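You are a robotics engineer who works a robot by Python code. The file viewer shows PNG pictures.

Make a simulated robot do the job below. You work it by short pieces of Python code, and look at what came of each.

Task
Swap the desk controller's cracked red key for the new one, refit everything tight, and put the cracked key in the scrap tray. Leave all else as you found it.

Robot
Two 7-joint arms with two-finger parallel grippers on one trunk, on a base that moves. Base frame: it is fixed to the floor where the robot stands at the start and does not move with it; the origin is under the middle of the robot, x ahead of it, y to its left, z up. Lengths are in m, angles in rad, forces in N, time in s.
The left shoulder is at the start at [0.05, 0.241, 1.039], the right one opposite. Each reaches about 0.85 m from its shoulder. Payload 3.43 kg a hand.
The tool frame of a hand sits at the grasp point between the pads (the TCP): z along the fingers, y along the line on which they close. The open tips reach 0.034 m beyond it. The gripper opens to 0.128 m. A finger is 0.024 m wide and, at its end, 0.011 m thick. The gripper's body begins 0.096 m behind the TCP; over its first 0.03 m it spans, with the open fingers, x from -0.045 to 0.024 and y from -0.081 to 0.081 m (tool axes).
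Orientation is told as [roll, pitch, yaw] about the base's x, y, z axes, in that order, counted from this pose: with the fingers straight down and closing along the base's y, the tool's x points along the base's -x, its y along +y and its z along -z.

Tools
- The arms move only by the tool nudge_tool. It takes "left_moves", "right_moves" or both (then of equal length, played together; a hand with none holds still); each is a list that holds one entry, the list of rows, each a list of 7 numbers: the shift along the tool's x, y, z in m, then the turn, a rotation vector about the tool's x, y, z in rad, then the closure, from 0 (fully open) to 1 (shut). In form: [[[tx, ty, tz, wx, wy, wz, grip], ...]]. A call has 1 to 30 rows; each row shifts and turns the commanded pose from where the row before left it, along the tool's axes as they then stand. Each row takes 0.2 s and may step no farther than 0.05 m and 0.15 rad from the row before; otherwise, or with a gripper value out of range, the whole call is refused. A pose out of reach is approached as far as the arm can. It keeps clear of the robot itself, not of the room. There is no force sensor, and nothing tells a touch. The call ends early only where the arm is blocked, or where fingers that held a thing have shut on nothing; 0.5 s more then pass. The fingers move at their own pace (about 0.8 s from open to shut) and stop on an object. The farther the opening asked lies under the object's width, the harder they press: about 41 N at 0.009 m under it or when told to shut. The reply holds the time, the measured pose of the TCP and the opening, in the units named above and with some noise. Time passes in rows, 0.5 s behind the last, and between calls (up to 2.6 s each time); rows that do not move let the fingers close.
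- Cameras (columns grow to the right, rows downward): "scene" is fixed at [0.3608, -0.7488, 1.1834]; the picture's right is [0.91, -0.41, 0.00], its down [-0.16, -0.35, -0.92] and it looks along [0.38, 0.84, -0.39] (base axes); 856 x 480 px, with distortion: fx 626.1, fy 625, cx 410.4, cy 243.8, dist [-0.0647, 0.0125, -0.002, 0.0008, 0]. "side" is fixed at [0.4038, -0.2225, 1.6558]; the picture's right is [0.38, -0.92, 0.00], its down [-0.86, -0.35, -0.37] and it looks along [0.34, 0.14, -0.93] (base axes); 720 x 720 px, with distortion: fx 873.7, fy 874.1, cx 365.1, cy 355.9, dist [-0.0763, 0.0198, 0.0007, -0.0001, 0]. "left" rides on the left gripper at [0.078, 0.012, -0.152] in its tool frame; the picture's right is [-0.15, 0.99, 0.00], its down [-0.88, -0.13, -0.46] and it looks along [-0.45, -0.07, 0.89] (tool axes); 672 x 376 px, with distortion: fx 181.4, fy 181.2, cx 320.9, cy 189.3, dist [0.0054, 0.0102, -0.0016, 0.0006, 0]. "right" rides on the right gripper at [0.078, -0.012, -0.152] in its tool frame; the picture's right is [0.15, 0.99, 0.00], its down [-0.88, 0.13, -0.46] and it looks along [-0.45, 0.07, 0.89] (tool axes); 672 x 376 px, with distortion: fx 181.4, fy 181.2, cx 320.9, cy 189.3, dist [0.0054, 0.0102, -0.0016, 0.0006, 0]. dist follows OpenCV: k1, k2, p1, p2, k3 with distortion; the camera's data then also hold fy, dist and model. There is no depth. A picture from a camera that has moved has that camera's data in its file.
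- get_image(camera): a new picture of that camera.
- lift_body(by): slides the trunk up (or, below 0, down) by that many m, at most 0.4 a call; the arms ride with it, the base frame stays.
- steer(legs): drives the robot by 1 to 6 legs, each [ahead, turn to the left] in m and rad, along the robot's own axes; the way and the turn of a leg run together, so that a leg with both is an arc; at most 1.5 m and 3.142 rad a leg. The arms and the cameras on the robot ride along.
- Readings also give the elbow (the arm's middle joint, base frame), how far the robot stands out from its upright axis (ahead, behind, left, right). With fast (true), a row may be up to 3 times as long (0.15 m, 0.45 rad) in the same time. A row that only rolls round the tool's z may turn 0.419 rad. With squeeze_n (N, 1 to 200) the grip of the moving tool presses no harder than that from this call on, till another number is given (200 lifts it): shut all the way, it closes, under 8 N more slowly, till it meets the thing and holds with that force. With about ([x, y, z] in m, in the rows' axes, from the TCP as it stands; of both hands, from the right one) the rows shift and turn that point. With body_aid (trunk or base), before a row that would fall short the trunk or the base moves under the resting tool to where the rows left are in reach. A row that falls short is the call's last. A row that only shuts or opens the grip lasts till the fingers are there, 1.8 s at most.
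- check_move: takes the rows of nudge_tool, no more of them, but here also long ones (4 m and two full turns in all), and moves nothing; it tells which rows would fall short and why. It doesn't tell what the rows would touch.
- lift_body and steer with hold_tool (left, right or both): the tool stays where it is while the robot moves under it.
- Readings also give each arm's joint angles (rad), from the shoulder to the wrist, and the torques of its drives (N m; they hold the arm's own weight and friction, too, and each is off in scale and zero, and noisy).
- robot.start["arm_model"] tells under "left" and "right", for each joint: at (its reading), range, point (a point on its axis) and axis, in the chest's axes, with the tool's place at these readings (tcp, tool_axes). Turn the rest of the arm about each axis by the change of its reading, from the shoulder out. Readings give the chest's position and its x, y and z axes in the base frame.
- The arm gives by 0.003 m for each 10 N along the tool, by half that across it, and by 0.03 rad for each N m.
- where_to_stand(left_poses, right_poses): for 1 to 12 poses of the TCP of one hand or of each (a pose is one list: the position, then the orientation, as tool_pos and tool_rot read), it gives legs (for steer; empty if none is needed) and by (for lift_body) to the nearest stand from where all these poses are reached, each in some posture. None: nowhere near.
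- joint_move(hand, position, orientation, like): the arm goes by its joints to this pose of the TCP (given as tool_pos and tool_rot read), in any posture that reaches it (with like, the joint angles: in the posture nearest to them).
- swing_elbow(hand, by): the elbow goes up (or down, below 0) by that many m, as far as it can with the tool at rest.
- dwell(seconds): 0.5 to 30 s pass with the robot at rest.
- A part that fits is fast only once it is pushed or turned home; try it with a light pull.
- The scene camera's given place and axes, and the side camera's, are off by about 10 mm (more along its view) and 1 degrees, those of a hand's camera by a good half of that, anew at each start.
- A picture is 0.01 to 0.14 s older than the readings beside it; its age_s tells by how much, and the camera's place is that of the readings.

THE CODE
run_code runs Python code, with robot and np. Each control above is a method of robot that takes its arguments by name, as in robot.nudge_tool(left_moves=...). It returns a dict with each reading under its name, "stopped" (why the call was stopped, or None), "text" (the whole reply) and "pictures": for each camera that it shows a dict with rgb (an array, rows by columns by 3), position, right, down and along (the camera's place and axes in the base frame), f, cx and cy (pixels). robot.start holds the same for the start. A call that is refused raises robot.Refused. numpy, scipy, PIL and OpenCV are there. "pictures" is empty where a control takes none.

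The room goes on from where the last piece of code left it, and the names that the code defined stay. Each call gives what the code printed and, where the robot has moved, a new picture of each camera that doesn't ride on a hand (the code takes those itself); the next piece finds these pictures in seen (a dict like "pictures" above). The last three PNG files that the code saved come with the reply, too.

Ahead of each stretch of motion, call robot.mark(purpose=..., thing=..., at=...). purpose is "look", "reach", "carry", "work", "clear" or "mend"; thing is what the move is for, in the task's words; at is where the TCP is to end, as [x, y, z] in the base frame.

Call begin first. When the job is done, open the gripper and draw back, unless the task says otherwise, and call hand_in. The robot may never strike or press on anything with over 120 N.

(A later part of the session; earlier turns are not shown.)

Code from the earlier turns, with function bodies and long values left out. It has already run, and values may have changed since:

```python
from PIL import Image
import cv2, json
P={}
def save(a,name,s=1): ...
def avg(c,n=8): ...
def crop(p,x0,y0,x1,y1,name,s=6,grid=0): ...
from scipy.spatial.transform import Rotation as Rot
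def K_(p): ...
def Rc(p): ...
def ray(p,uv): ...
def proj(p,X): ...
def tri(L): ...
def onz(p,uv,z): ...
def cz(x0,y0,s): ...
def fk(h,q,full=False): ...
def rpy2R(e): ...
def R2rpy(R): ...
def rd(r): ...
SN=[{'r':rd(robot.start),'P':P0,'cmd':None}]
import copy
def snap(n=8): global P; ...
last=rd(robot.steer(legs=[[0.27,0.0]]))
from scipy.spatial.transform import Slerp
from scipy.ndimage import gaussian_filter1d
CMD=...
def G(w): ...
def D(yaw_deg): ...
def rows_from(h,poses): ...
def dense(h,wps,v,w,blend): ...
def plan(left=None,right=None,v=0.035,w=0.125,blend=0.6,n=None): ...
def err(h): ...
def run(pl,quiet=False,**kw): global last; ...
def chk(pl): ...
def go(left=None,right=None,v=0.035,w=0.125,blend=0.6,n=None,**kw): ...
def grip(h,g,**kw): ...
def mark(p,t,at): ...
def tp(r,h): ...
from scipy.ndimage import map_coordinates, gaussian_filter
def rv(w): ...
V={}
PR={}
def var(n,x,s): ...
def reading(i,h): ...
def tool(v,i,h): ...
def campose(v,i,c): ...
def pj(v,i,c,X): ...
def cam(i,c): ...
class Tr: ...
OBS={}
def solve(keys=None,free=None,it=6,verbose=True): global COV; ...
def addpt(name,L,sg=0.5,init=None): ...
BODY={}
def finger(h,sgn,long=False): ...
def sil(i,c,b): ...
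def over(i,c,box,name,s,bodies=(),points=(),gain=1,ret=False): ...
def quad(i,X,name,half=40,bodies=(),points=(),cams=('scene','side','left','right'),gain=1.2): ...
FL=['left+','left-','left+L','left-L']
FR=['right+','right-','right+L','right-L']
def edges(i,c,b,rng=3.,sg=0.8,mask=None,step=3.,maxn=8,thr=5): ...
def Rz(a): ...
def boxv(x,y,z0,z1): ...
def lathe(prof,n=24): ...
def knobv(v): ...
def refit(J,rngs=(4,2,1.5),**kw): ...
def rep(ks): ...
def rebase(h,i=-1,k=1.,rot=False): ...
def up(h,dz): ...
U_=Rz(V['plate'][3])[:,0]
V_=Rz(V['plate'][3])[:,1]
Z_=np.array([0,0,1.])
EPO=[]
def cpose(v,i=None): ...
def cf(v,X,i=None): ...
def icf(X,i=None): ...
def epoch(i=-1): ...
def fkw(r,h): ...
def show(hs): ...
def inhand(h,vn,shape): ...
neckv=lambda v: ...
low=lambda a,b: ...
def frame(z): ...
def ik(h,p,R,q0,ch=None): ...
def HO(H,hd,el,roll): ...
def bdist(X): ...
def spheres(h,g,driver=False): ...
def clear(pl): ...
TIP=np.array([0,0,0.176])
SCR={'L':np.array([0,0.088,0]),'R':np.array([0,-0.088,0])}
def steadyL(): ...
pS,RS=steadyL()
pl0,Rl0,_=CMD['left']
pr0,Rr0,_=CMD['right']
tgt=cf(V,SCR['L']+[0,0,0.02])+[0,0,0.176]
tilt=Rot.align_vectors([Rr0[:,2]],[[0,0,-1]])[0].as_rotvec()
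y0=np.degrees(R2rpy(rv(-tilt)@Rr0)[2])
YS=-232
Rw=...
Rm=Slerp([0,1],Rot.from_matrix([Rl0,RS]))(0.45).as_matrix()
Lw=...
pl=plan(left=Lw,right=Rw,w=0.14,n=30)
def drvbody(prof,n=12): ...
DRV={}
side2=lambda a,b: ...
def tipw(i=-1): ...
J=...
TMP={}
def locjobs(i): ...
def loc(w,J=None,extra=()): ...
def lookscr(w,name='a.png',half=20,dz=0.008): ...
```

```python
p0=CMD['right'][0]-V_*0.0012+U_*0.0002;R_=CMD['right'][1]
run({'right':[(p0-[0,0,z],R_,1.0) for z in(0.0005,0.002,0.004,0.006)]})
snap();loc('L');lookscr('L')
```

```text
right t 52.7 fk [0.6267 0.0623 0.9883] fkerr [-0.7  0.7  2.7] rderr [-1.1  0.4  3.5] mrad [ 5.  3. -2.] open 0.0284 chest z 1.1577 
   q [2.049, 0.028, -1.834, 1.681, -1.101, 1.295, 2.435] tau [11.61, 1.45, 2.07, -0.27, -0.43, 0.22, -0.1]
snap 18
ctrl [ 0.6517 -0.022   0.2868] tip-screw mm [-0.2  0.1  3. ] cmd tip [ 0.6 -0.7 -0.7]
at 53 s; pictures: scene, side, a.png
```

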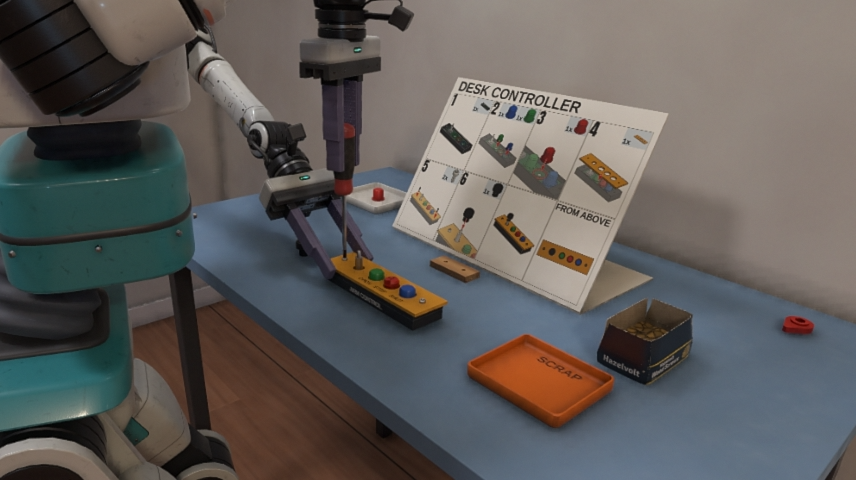

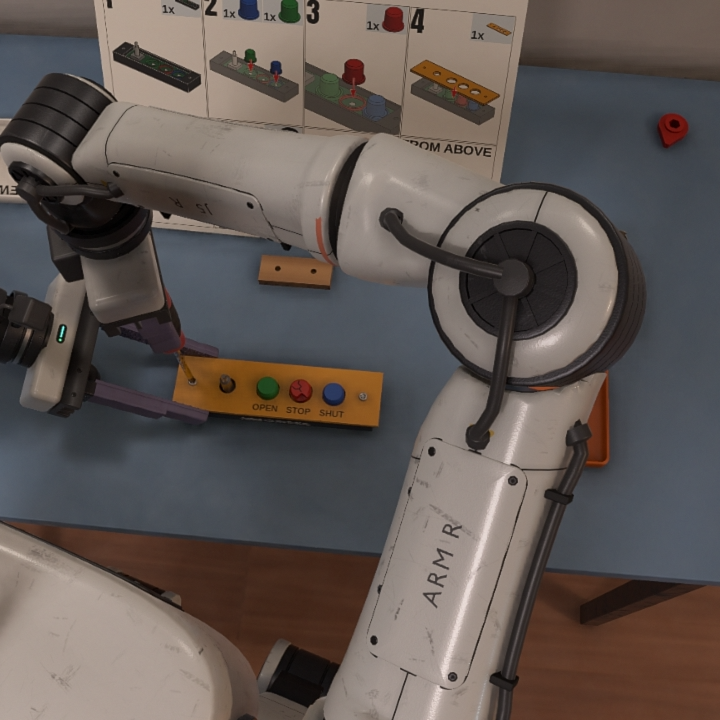

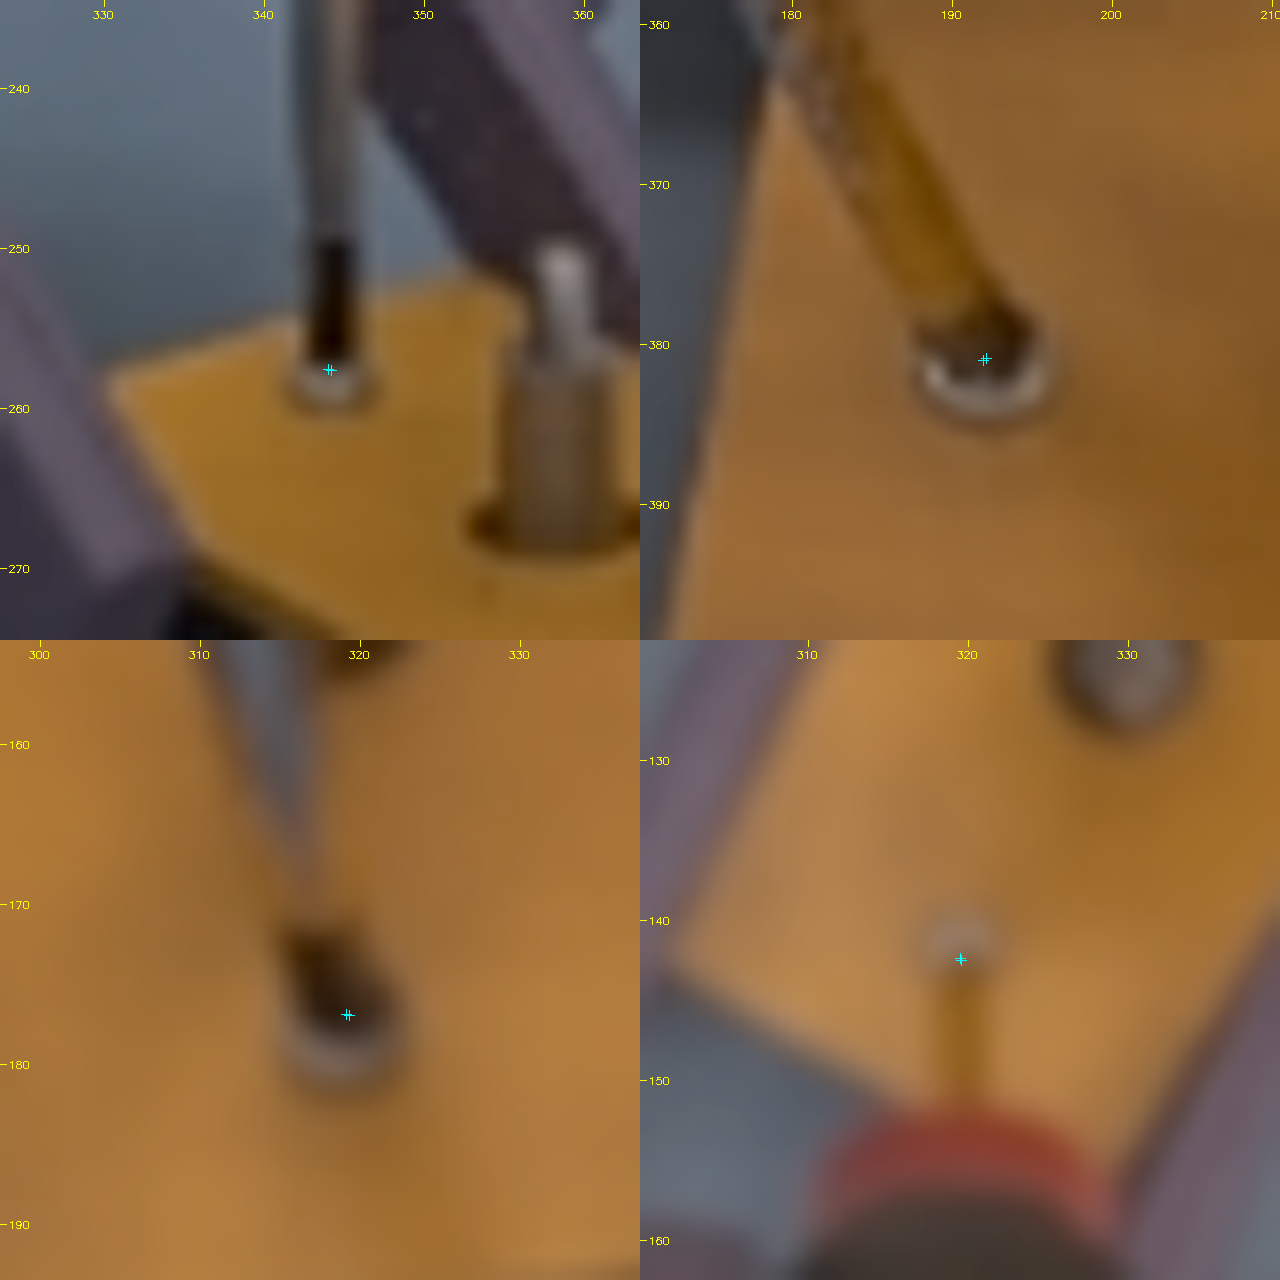

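```python
def bith(i=-1):
    i=i%len(SN);t=tipw(i);im=SN[i]['P']['scene']['rgb'].astype(float);o=[]
    for z0,z1,ch,wd in((0.008,0.020,im.mean(2),.6),(0.122,0.142,im[...,0]-im[...,1],1.5)):
        zz=np.arange(z0,z1,0.0001);u=pj(V,i,'scene',t+np.outer(zz,Z_))
        pr=np.mean([map_coordinates(ch,[u[:,1],u[:,0]+dx],order=3) for dx in(-wd,0,wd)],0)
        g=np.abs(gaussian_filter1d(pr,8,order=1,mode='nearest'));o.append((t[2]+zz[np.argmax(g)]-V['plate'][2])*1e3)
    return np.round(o,1)
print([bith(i) for i in(15,16,17,18)])
def roll(ang,dz=0,step=0.41,h='right',**kw):
    p,R,g=CMD[h];n=int(np.ceil(abs(ang)/step));return [(p+[0,0,dz*k/n],Rz(ang*k/n)@R,g) for k in range(1,n+1)]
def rows_from(h,poses):
    p,R,g=CMD[h];rows=[]
    for p2,R2,g2 in poses:
        r=np.r_[R.T@(p2-p),Rot.from_matrix(R.T@R2).as_rotvec(),g2];r[np.abs(r)<1e-9]=0
        rows.append([float(x) for x in r]);p,R=p2,R2
    return rows
mark('work','left screw',CMD['right'][0])
run({'right':roll(1.7,step=0.25)})
snap();loc('L');print(bith());lookscr('L')
```

```text
[array([ 34.4, 144. ]), array([ 34.3, 143.8]), array([ 17.8, 127.7]), array([ 16.2, 126.1])]
right t 54.5 fk [0.6276 0.0623 0.9871] fkerr [0.2 0.7 1.5] rderr [0.7 0.4 1.8] mrad [ 1.  4. -1.] open 0.0284 chest z 1.1576 
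   q [1.876, 0.056, -1.667, 1.677, -1.271, 1.463, 0.801] tau [12.21, 0.95, 4.92, -0.46, -0.24, 0.14, -0.17]
snap 19
ctrl [ 0.6515 -0.022   0.2862] tip-screw mm [ 0.1 -0.1  1.8] cmd tip [ 0.2 -0.8 -0.7]
[ 15.4 124.9]
at 55 s; pictures: scene, side, a.png
```

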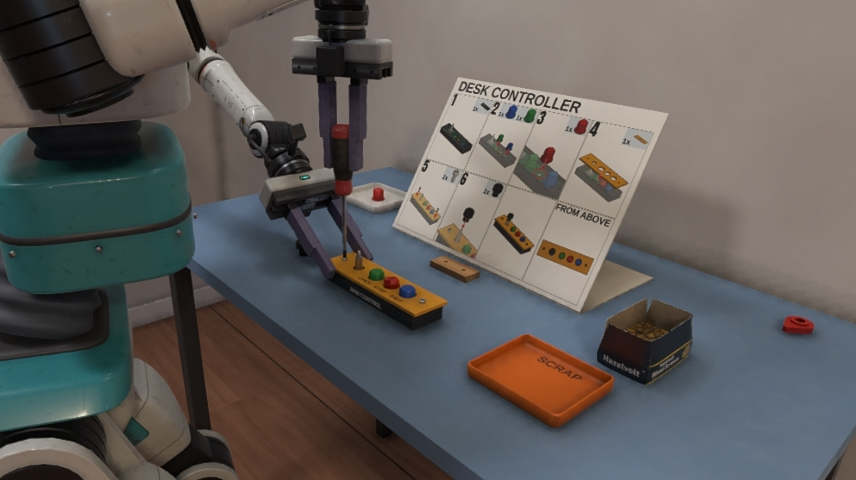

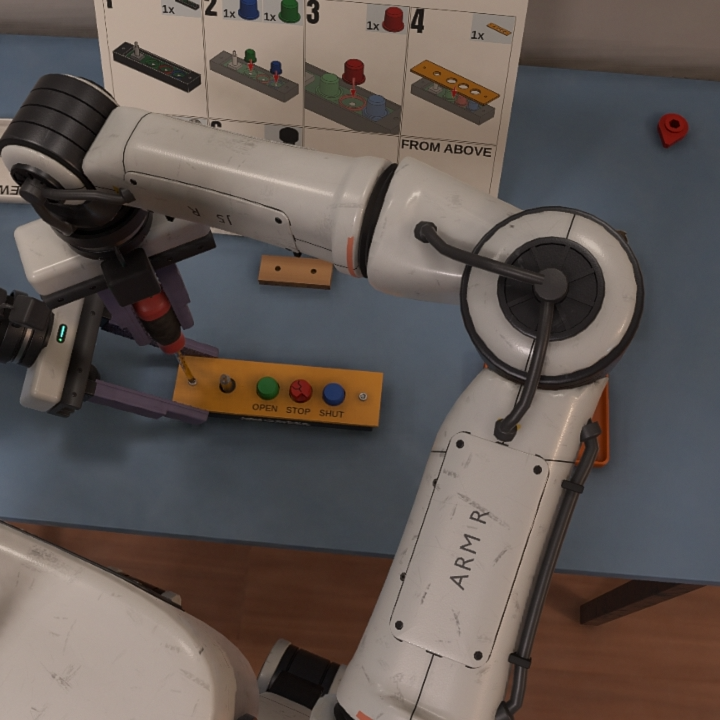

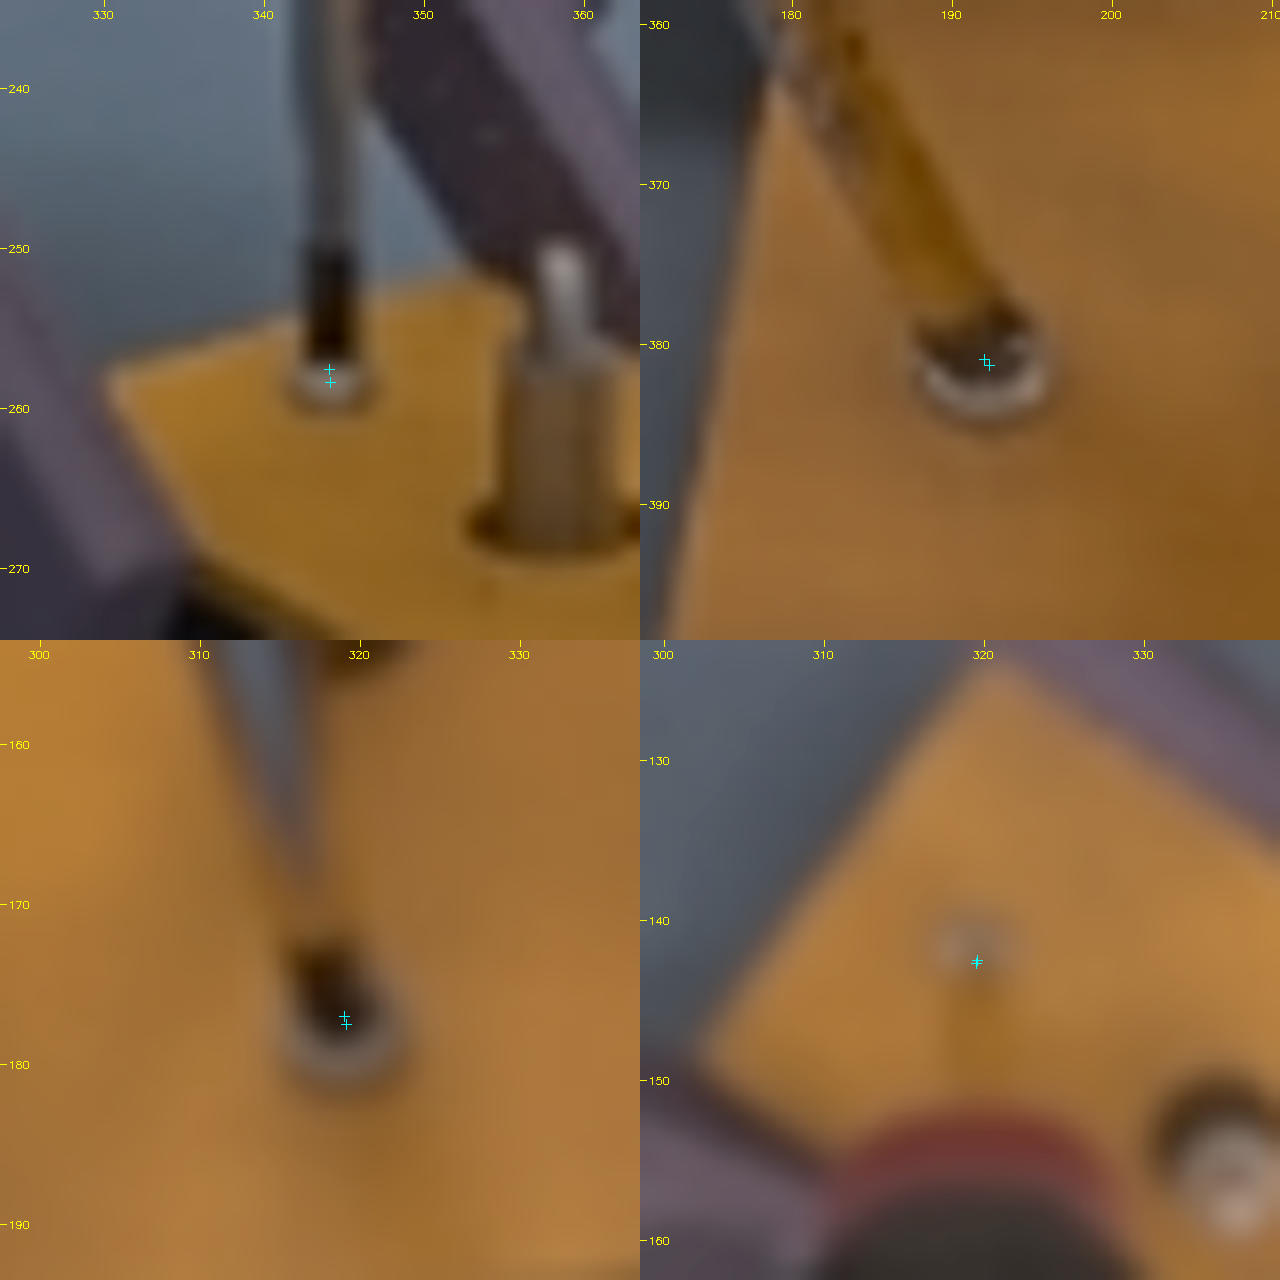

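```python
print(last.get("right joints allow a turn about the tool's z of"))
run({'right':roll(3.55)})
print(last.get("right joints allow a turn about the tool's z of"))
snap();loc('L');print(bith());lookscr('L')
```

```text
[2.618, -3.84]
right t 56.7 fk [0.6268 0.0624 0.9885] fkerr [-0.7  0.8  2.9] rderr [0.7 0.6 2.3] mrad [ 6.  4. -2.] open 0.0284 chest z 1.1593 
   q [1.688, 0.059, -1.482, 1.679, -1.44, 1.646, -2.707] tau [12.61, -0.42, 3.29, 0.28, -0.17, 0.42, -0.08]
[6.283, -0.175]
snap 20
ctrl [ 0.6515 -0.0219  0.2855] tip-screw mm [-0.2  0.4  2.8] cmd tip [ 0.7 -1.2 -0.7]
[ 16.  125.8]
at 57 s; pictures: scene, side, a.png
```

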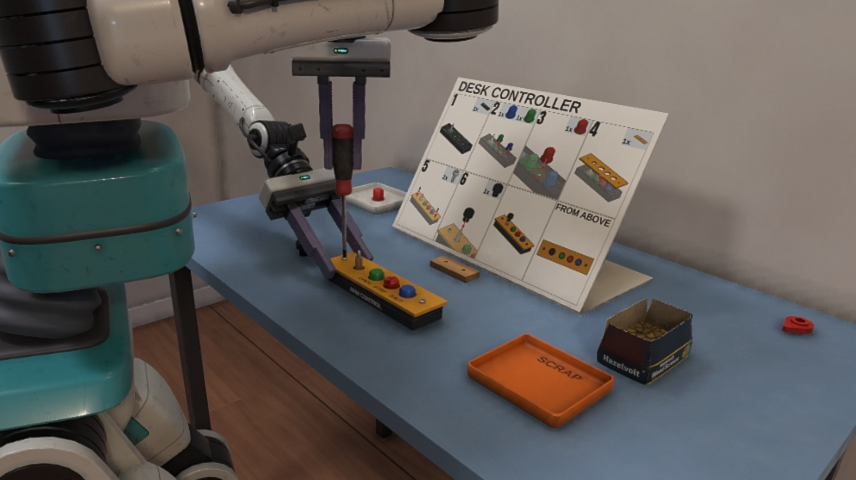

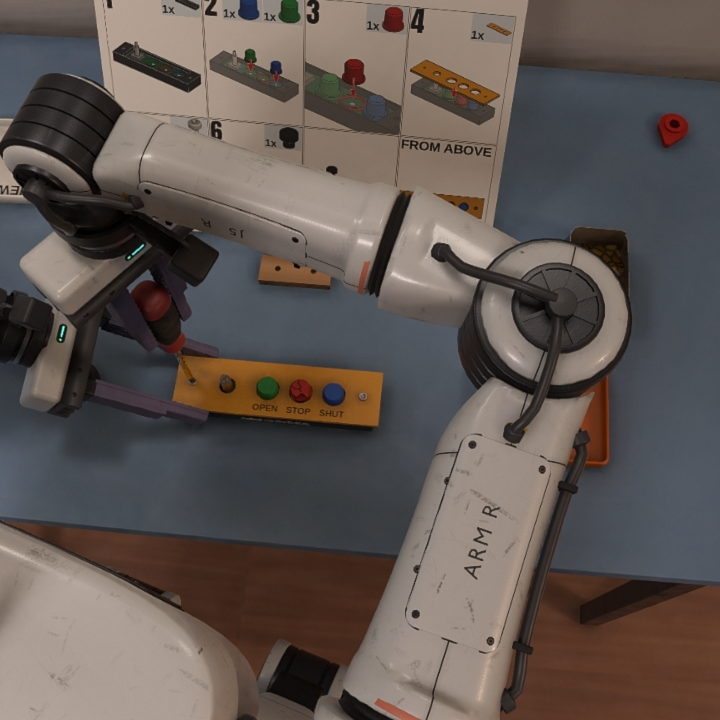

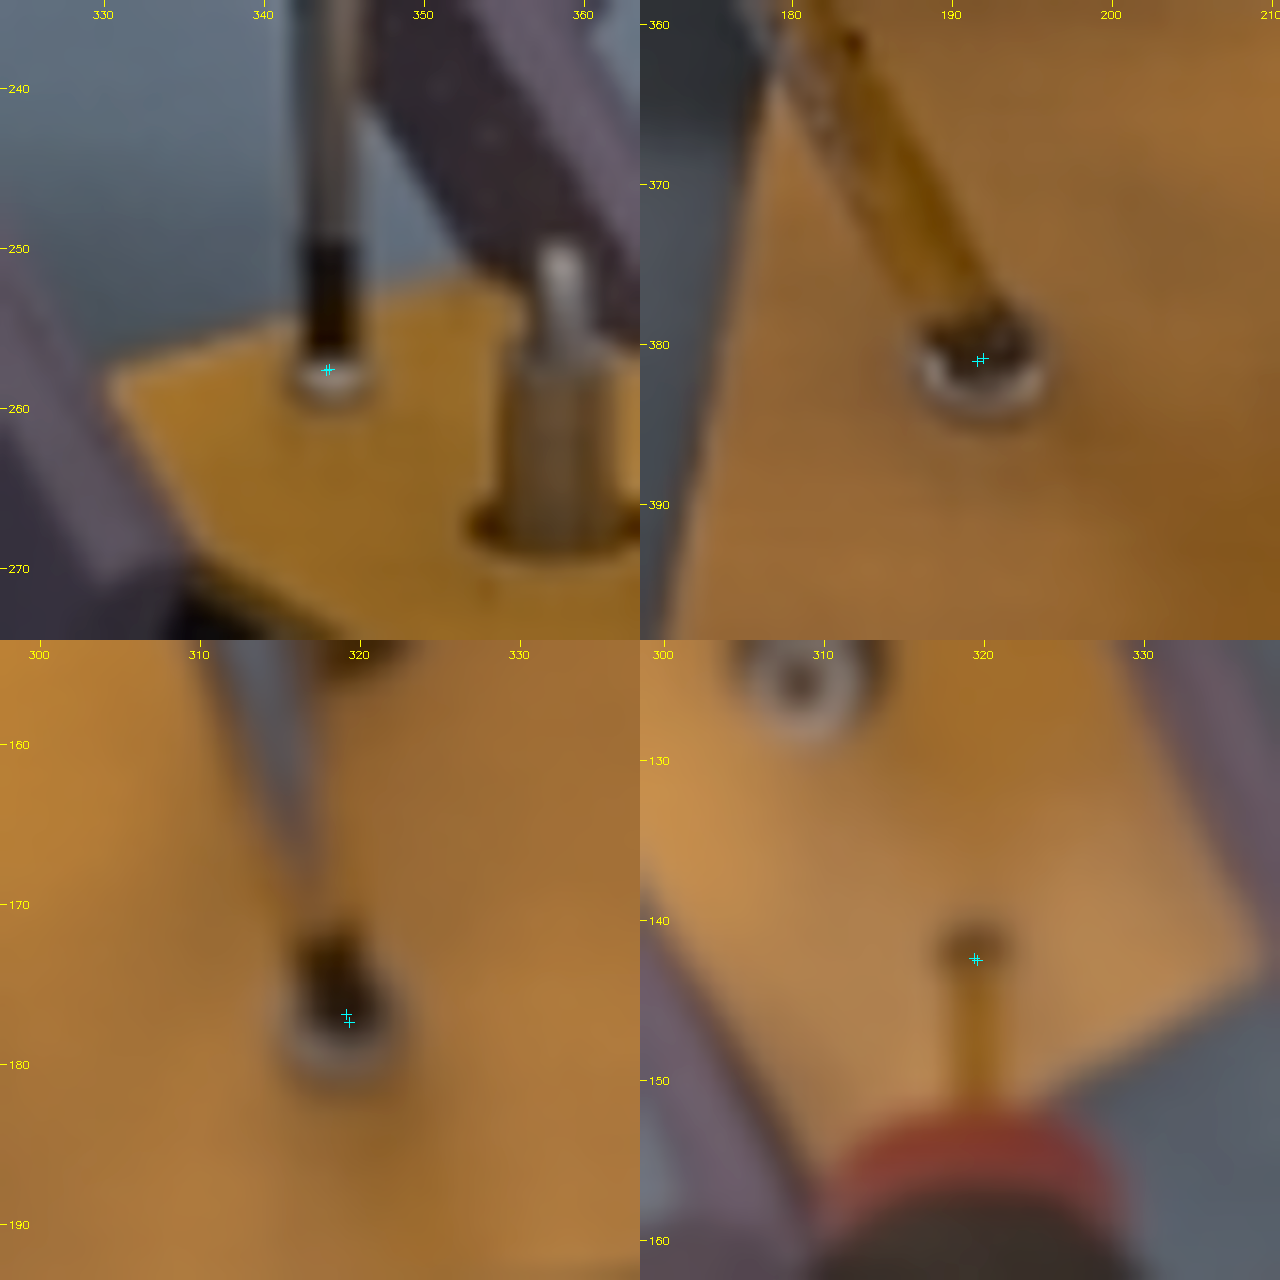

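```python
def tipcmd(w,off,R=None):
    R=CMD['right'][1] if R is None else R
    return cf(V,SCR[w]+np.array(off)*1e-3)+[0,0,V['drv'][2]]
def seq(h,*parts):
    c=copy.deepcopy(CMD[h]);out=[]
    for f in parts: out+=f();CMD[h]=list(out[-1])
    CMD[h]=c;return out
def line(p,n,h='right'):
    p0,R,g=CMD[h];return [(p0+(np.array(p)-p0)*k/n,R,g) for k in range(1,n+1)]
run({'right':seq('right',lambda:line(tipcmd('L',[0.5,-0.3,6.5]),2),lambda:roll(-1.5*np.pi))})
snap();loc('L');print(bith());lookscr('L')
```

```text
right t 60.0 fk [0.6276 0.0623 0.9918] fkerr [ 0.3 -0.1 -0.9] rderr [ 0.1  0.1 -1.1] mrad [ 2. -0. -1.] open 0.0284 chest z 1.1582 
   q [2.018, 0.035, -1.794, 1.677, -1.136, 1.337, 1.913] tau [16.11, 2.31, 6.28, -1.12, -0.13, 0.15, -0.14]
snap 21
ctrl [ 0.6516 -0.0219  0.2861] tip-screw mm [ 0.6 -0.2  5.5] cmd tip [0.6 0.  6.5]
[ 19.2 128.7]
at 60 s; pictures: scene, side, a.png
```

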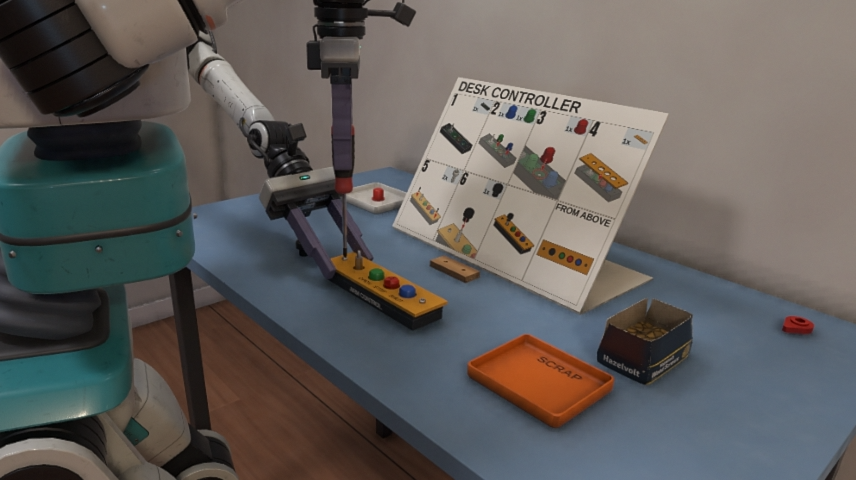

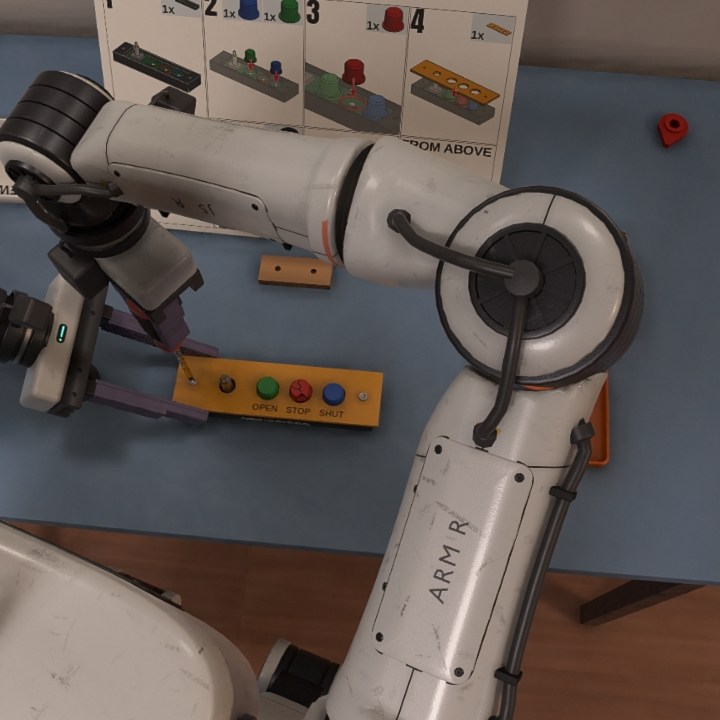

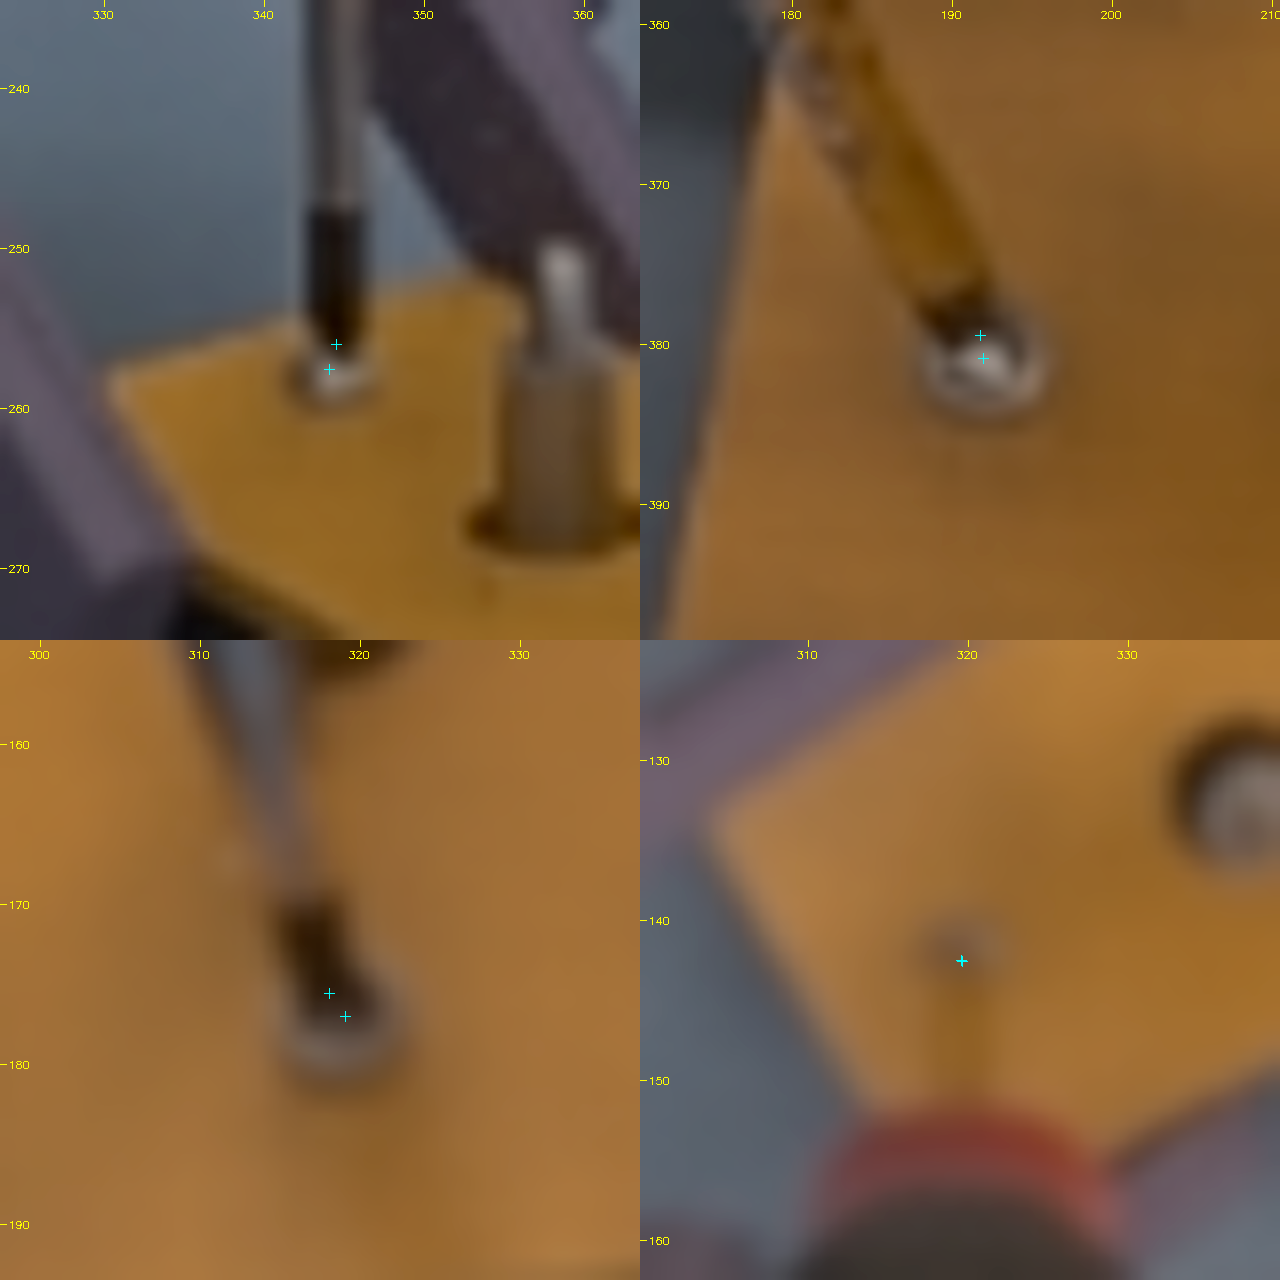

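```python
run({'right':seq('right',lambda:line(tipcmd('L',[0.4,-0.5,0.3]),3),lambda:roll(4.45))})
snap();loc('L');print(bith());lookscr('L')
```

```text
right t 63.2 fk [0.627  0.0625 0.9892] fkerr [-0.3  0.4  2.6] rderr [ 0.  -0.9  2.5] mrad [ 5. -0. -1.] open 0.0284 chest z 1.1586 
   q [1.698, 0.058, -1.487, 1.681, -1.435, 1.642, -2.443] tau [12.86, -0.76, 4.48, 0.02, 0.03, 0.31, -0.19]
snap 22
ctrl [ 0.6517 -0.0218  0.2865] tip-screw mm [-0.1  0.2  3.3] cmd tip [ 0.6 -0.7  0.3]
[ 16.2 126.2]
at 63 s; pictures: scene, side, a.png
```

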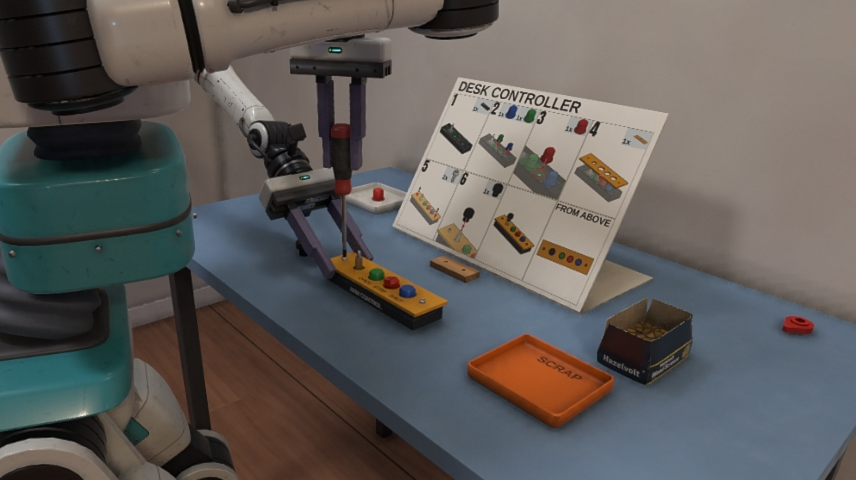

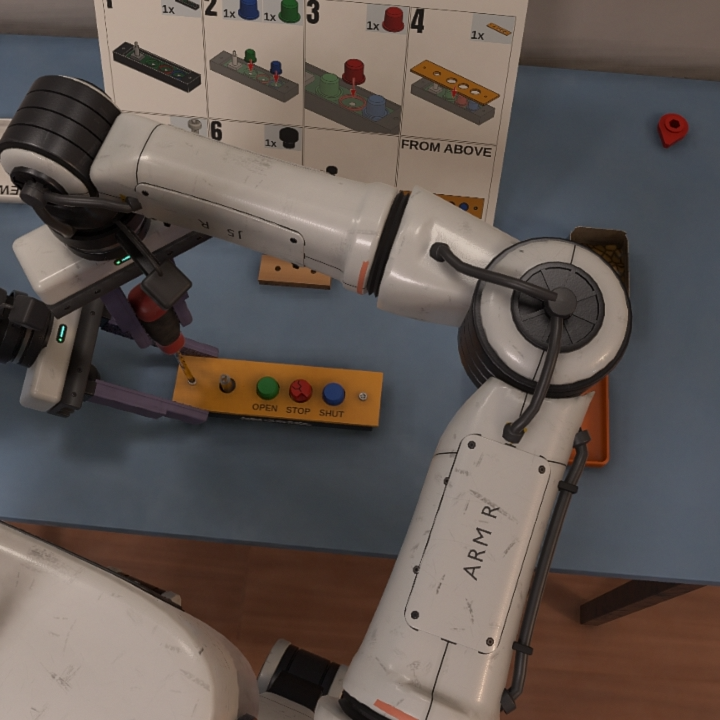

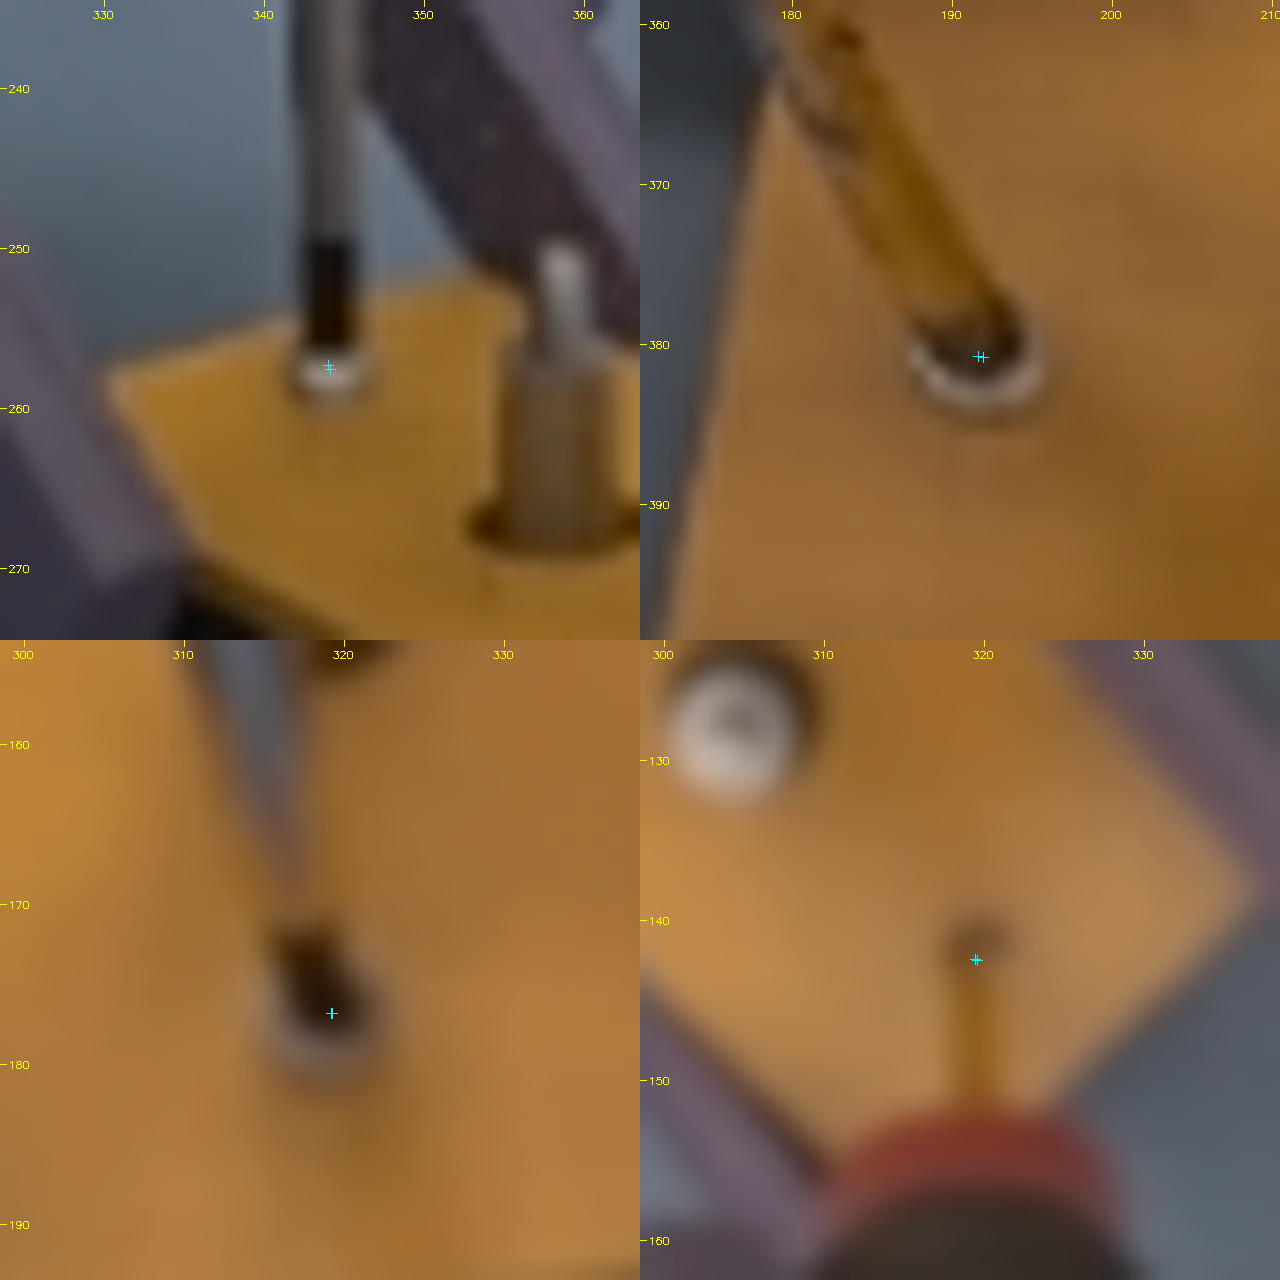

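```python
def strip(w,idx,name='a.png',cams=('scene','left','side'),half=11,s=8,X=None):
    rows=[]
    for c in cams:
        r=[]
        for i in idx:
            i=i%len(SN);u=np.round(pj(V,i,c,cf(V,SCR[w]+[0,0,.007]) if X is None else X)[0]);im=over(i,c,[u[0]-half,u[1]-half,u[0]+half,u[1]+half],None,s,gain=1.2,ret=True);cv2.putText(im,str(i),(2,im.shape[0]-4),0,.5,(255,255,255),1);r.append(im)
        rows.append(np.hstack(r))
    Image.fromarray(np.vstack(rows)).save(name)
def toff(w): return (icf(tipw())-SCR[w])*1e3
XY=np.array([0.4,-0.4])
def cycle(w,sgn,zs,press=2.8,turn=1.5*np.pi,back=1.5*np.pi,lift=4.0):
    global XY
    run({'right':seq('right',lambda:line(tipcmd(w,[*XY,zs+lift]),2),lambda:roll(-sgn*back))},quiet=True)
    snap(6);loc(w);o=toff(w)
    if np.hypot(*o[:2])>1.8: raise RuntimeError('off centre')
    xy=XY-0.6*o[:2];XY=XY-0.25*o[:2]
    run({'right':seq('right',lambda:line(tipcmd(w,[*xy,zs-press]),3),lambda:roll(sgn*turn))},quiet=True)
    snap(6);loc(w);o=toff(w);print('   bith',bith(),'q7',last['right_joint angles'][6],'tau',last['right_joint torques'],'open',last['right_opening'])
    if np.hypot(*o[:2])>1.5: raise RuntimeError('off centre')
    return o[2]
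zs=3.3
for k in range(3):
    z2=cycle('L',1,zs,press=2.4)
    if z2<zs+0.1: print('no rise');zs=z2;break
    zs=z2
strip('L',range(21,len(SN)))
```

```text
snap 23
ctrl [ 0.6517 -0.0219  0.2863] tip-screw mm [ 1.8 -1.2  6.6] cmd tip [ 0.6 -0.1  7.3]
Traceback (most recent call last):
  File "code37", line 24, in <module>
    z2=cycle('L',1,zs,press=2.4)
  File "code37", line 16, in cycle
    if np.hypot(*o[:2])>1.8: raise RuntimeError('off centre')
                             ^^^^^^^^^^^^^^^^^^^^^^^^^^^^^^^^
RuntimeError: off centre
at 66 s; pictures: scene, side
```

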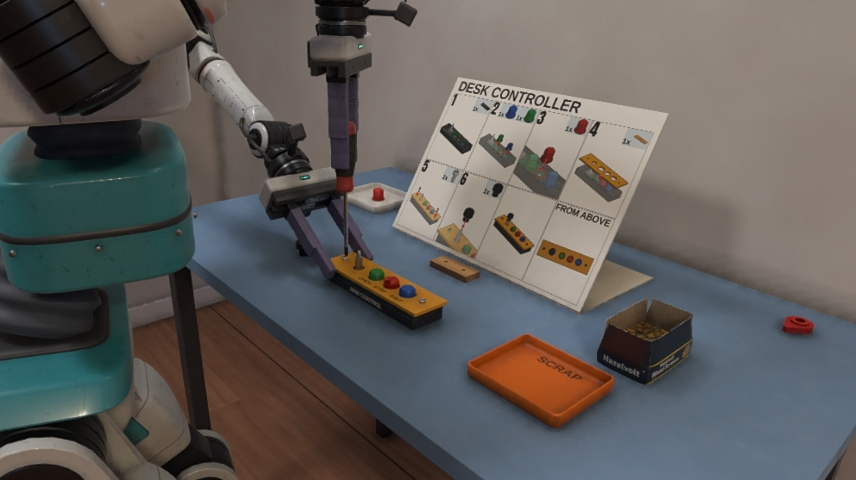

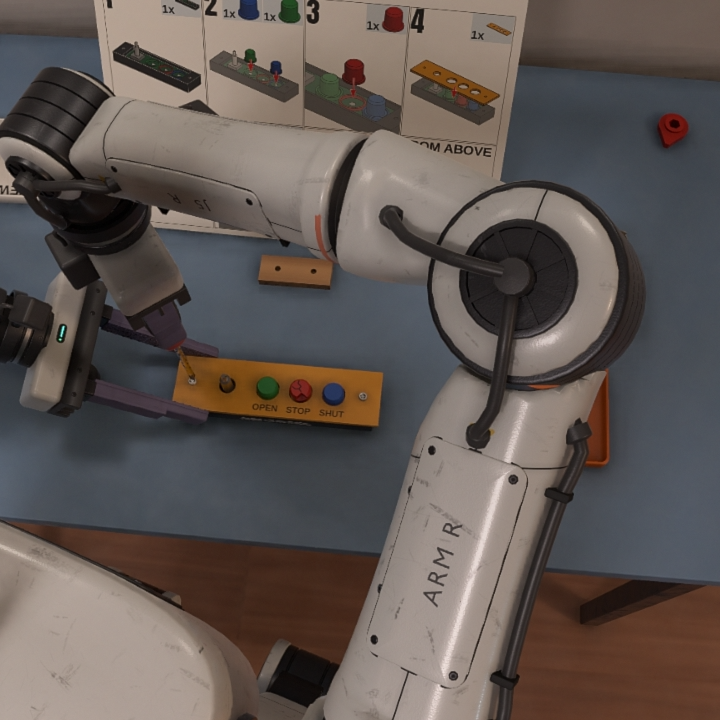

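```python
show(['right']);lookscr('L')
```

```text
right t 66.5 fk [0.6282 0.063  0.993 ] fkerr [ 0.8  0.7 -0.5] rderr [ 1.7 -0.1 -1. ] mrad [-4.  3.  1.] open 0.0284 chest z 1.1593 
   q [2.049, 0.021, -1.827, 1.665, -1.098, 1.314, 2.152] tau [15.09, 2.78, 6.07, -1.7, -0.08, 0.29, -0.06]
at 66 s; pictures: a.png
```

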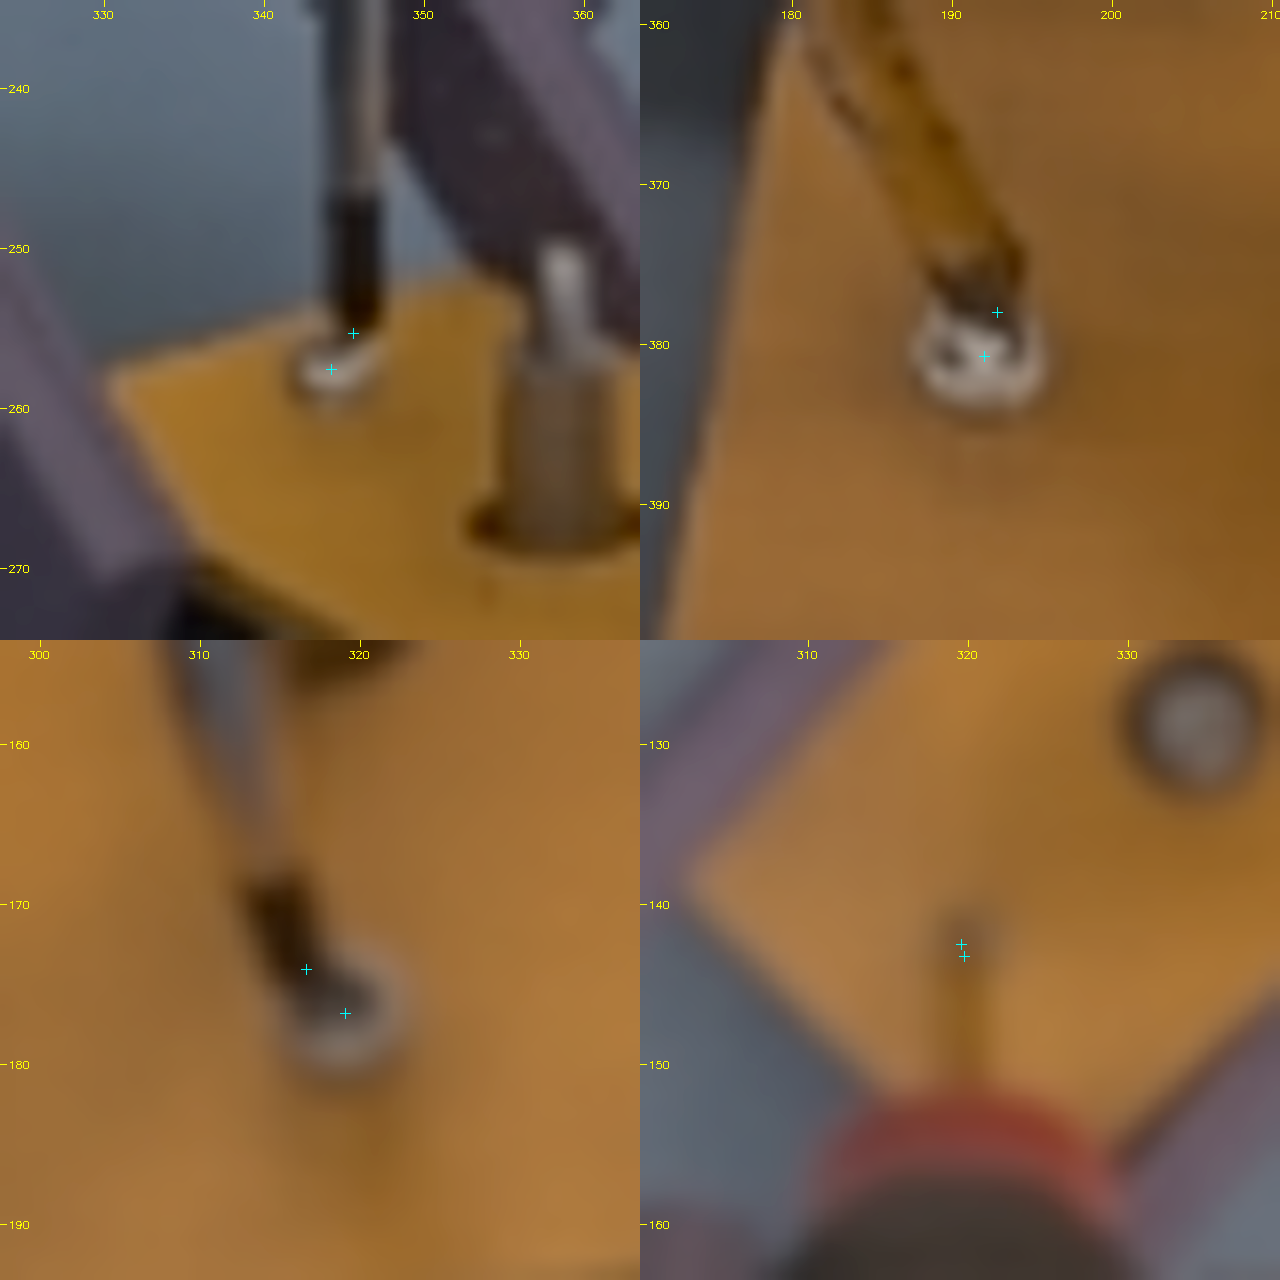

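```python
def seat(w,xy,z,ztop):
    p=tipcmd(w,[*xy,z]);p0,R,g=CMD['right']
    return [(np.r_[p[:2],p0[2]+(p[2]-p0[2])*f],R,g) for f in(0.12,0.4,0.75,1.0)]
def back(w,sgn,zs,ang=1.5*np.pi,lift=3.8):
    run({'right':seq('right',lambda:line(tipcmd(w,[*XY,zs+lift]),2),lambda:roll(-sgn*ang))},quiet=True)
    snap(6);loc(w)
def stroke(w,sgn,zs,press=2.4,turn=1.5*np.pi,step=0.41):
    global XY
    o=toff(w);cur=((icf(CMD['right'][0])-SCR[w])*1e3)[:2]
    if np.hypot(*o[:2])>3.5: raise RuntimeError('off centre')
    xy=cur-0.8*o[:2];XY=cur-0.5*o[:2]
    if np.hypot(*o[:2])>1.3:
        run({'right':seat(w,xy,zs-press,zs)},quiet=True);snap(6);loc(w);o=toff(w)
        if np.hypot(*o[:2])>1.3: raise RuntimeError('seated off centre')
        run({'right':roll(sgn*turn,step=step)},quiet=True)
    else: run({'right':seq('right',lambda:seat(w,xy,zs-press,zs),lambda:roll(sgn*turn,step=step))},quiet=True)
    snap(6);loc(w);o=toff(w);print('   bith',bith(),'q7',last['right_joint angles'][6],'tau',last['right_joint torques'],'open',last['right_opening'])
    if np.hypot(*o[:2])>1.5: raise RuntimeError('off centre')
    return o[2]
zs=stroke('L',1,zs)
for k in range(2):
    back('L',1,zs);z2=stroke('L',1,zs)
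    if z2<zs+0.1: print('no rise');zs=z2;break
    zs=z2
strip('L',range(22,len(SN)))
```

```text
snap 24
ctrl [ 0.6518 -0.0218  0.2867] tip-screw mm [-0.2  0.2  3. ] cmd tip [-0.9  0.9  0.9]
snap 25
ctrl [ 0.6518 -0.0217  0.287 ] tip-screw mm [0.  0.2 4. ] cmd tip [-0.9  0.3  0.9]
   bith [ 17.2 127. ] q7 -2.435 tau [11.79, 0.0, 3.39, 0.57, -0.12, 0.21, -0.16] open 0.0284
snap 26
ctrl [ 0.6519 -0.0217  0.2875] tip-screw mm [-0.1  0.4  6.7] cmd tip [-0.4  0.6  7.8]
snap 27
ctrl [ 0.6518 -0.0217  0.2865] tip-screw mm [0.1 0.3 4.1] cmd tip [-0.2 -0.3  1.6]
   bith [ 17.5 127.2] q7 -2.443 tau [13.95, 0.05, 4.16, 0.35, 0.0, 0.3, -0.17] open 0.0284
no rise
at 77 s; pictures: scene, side, a.png
```

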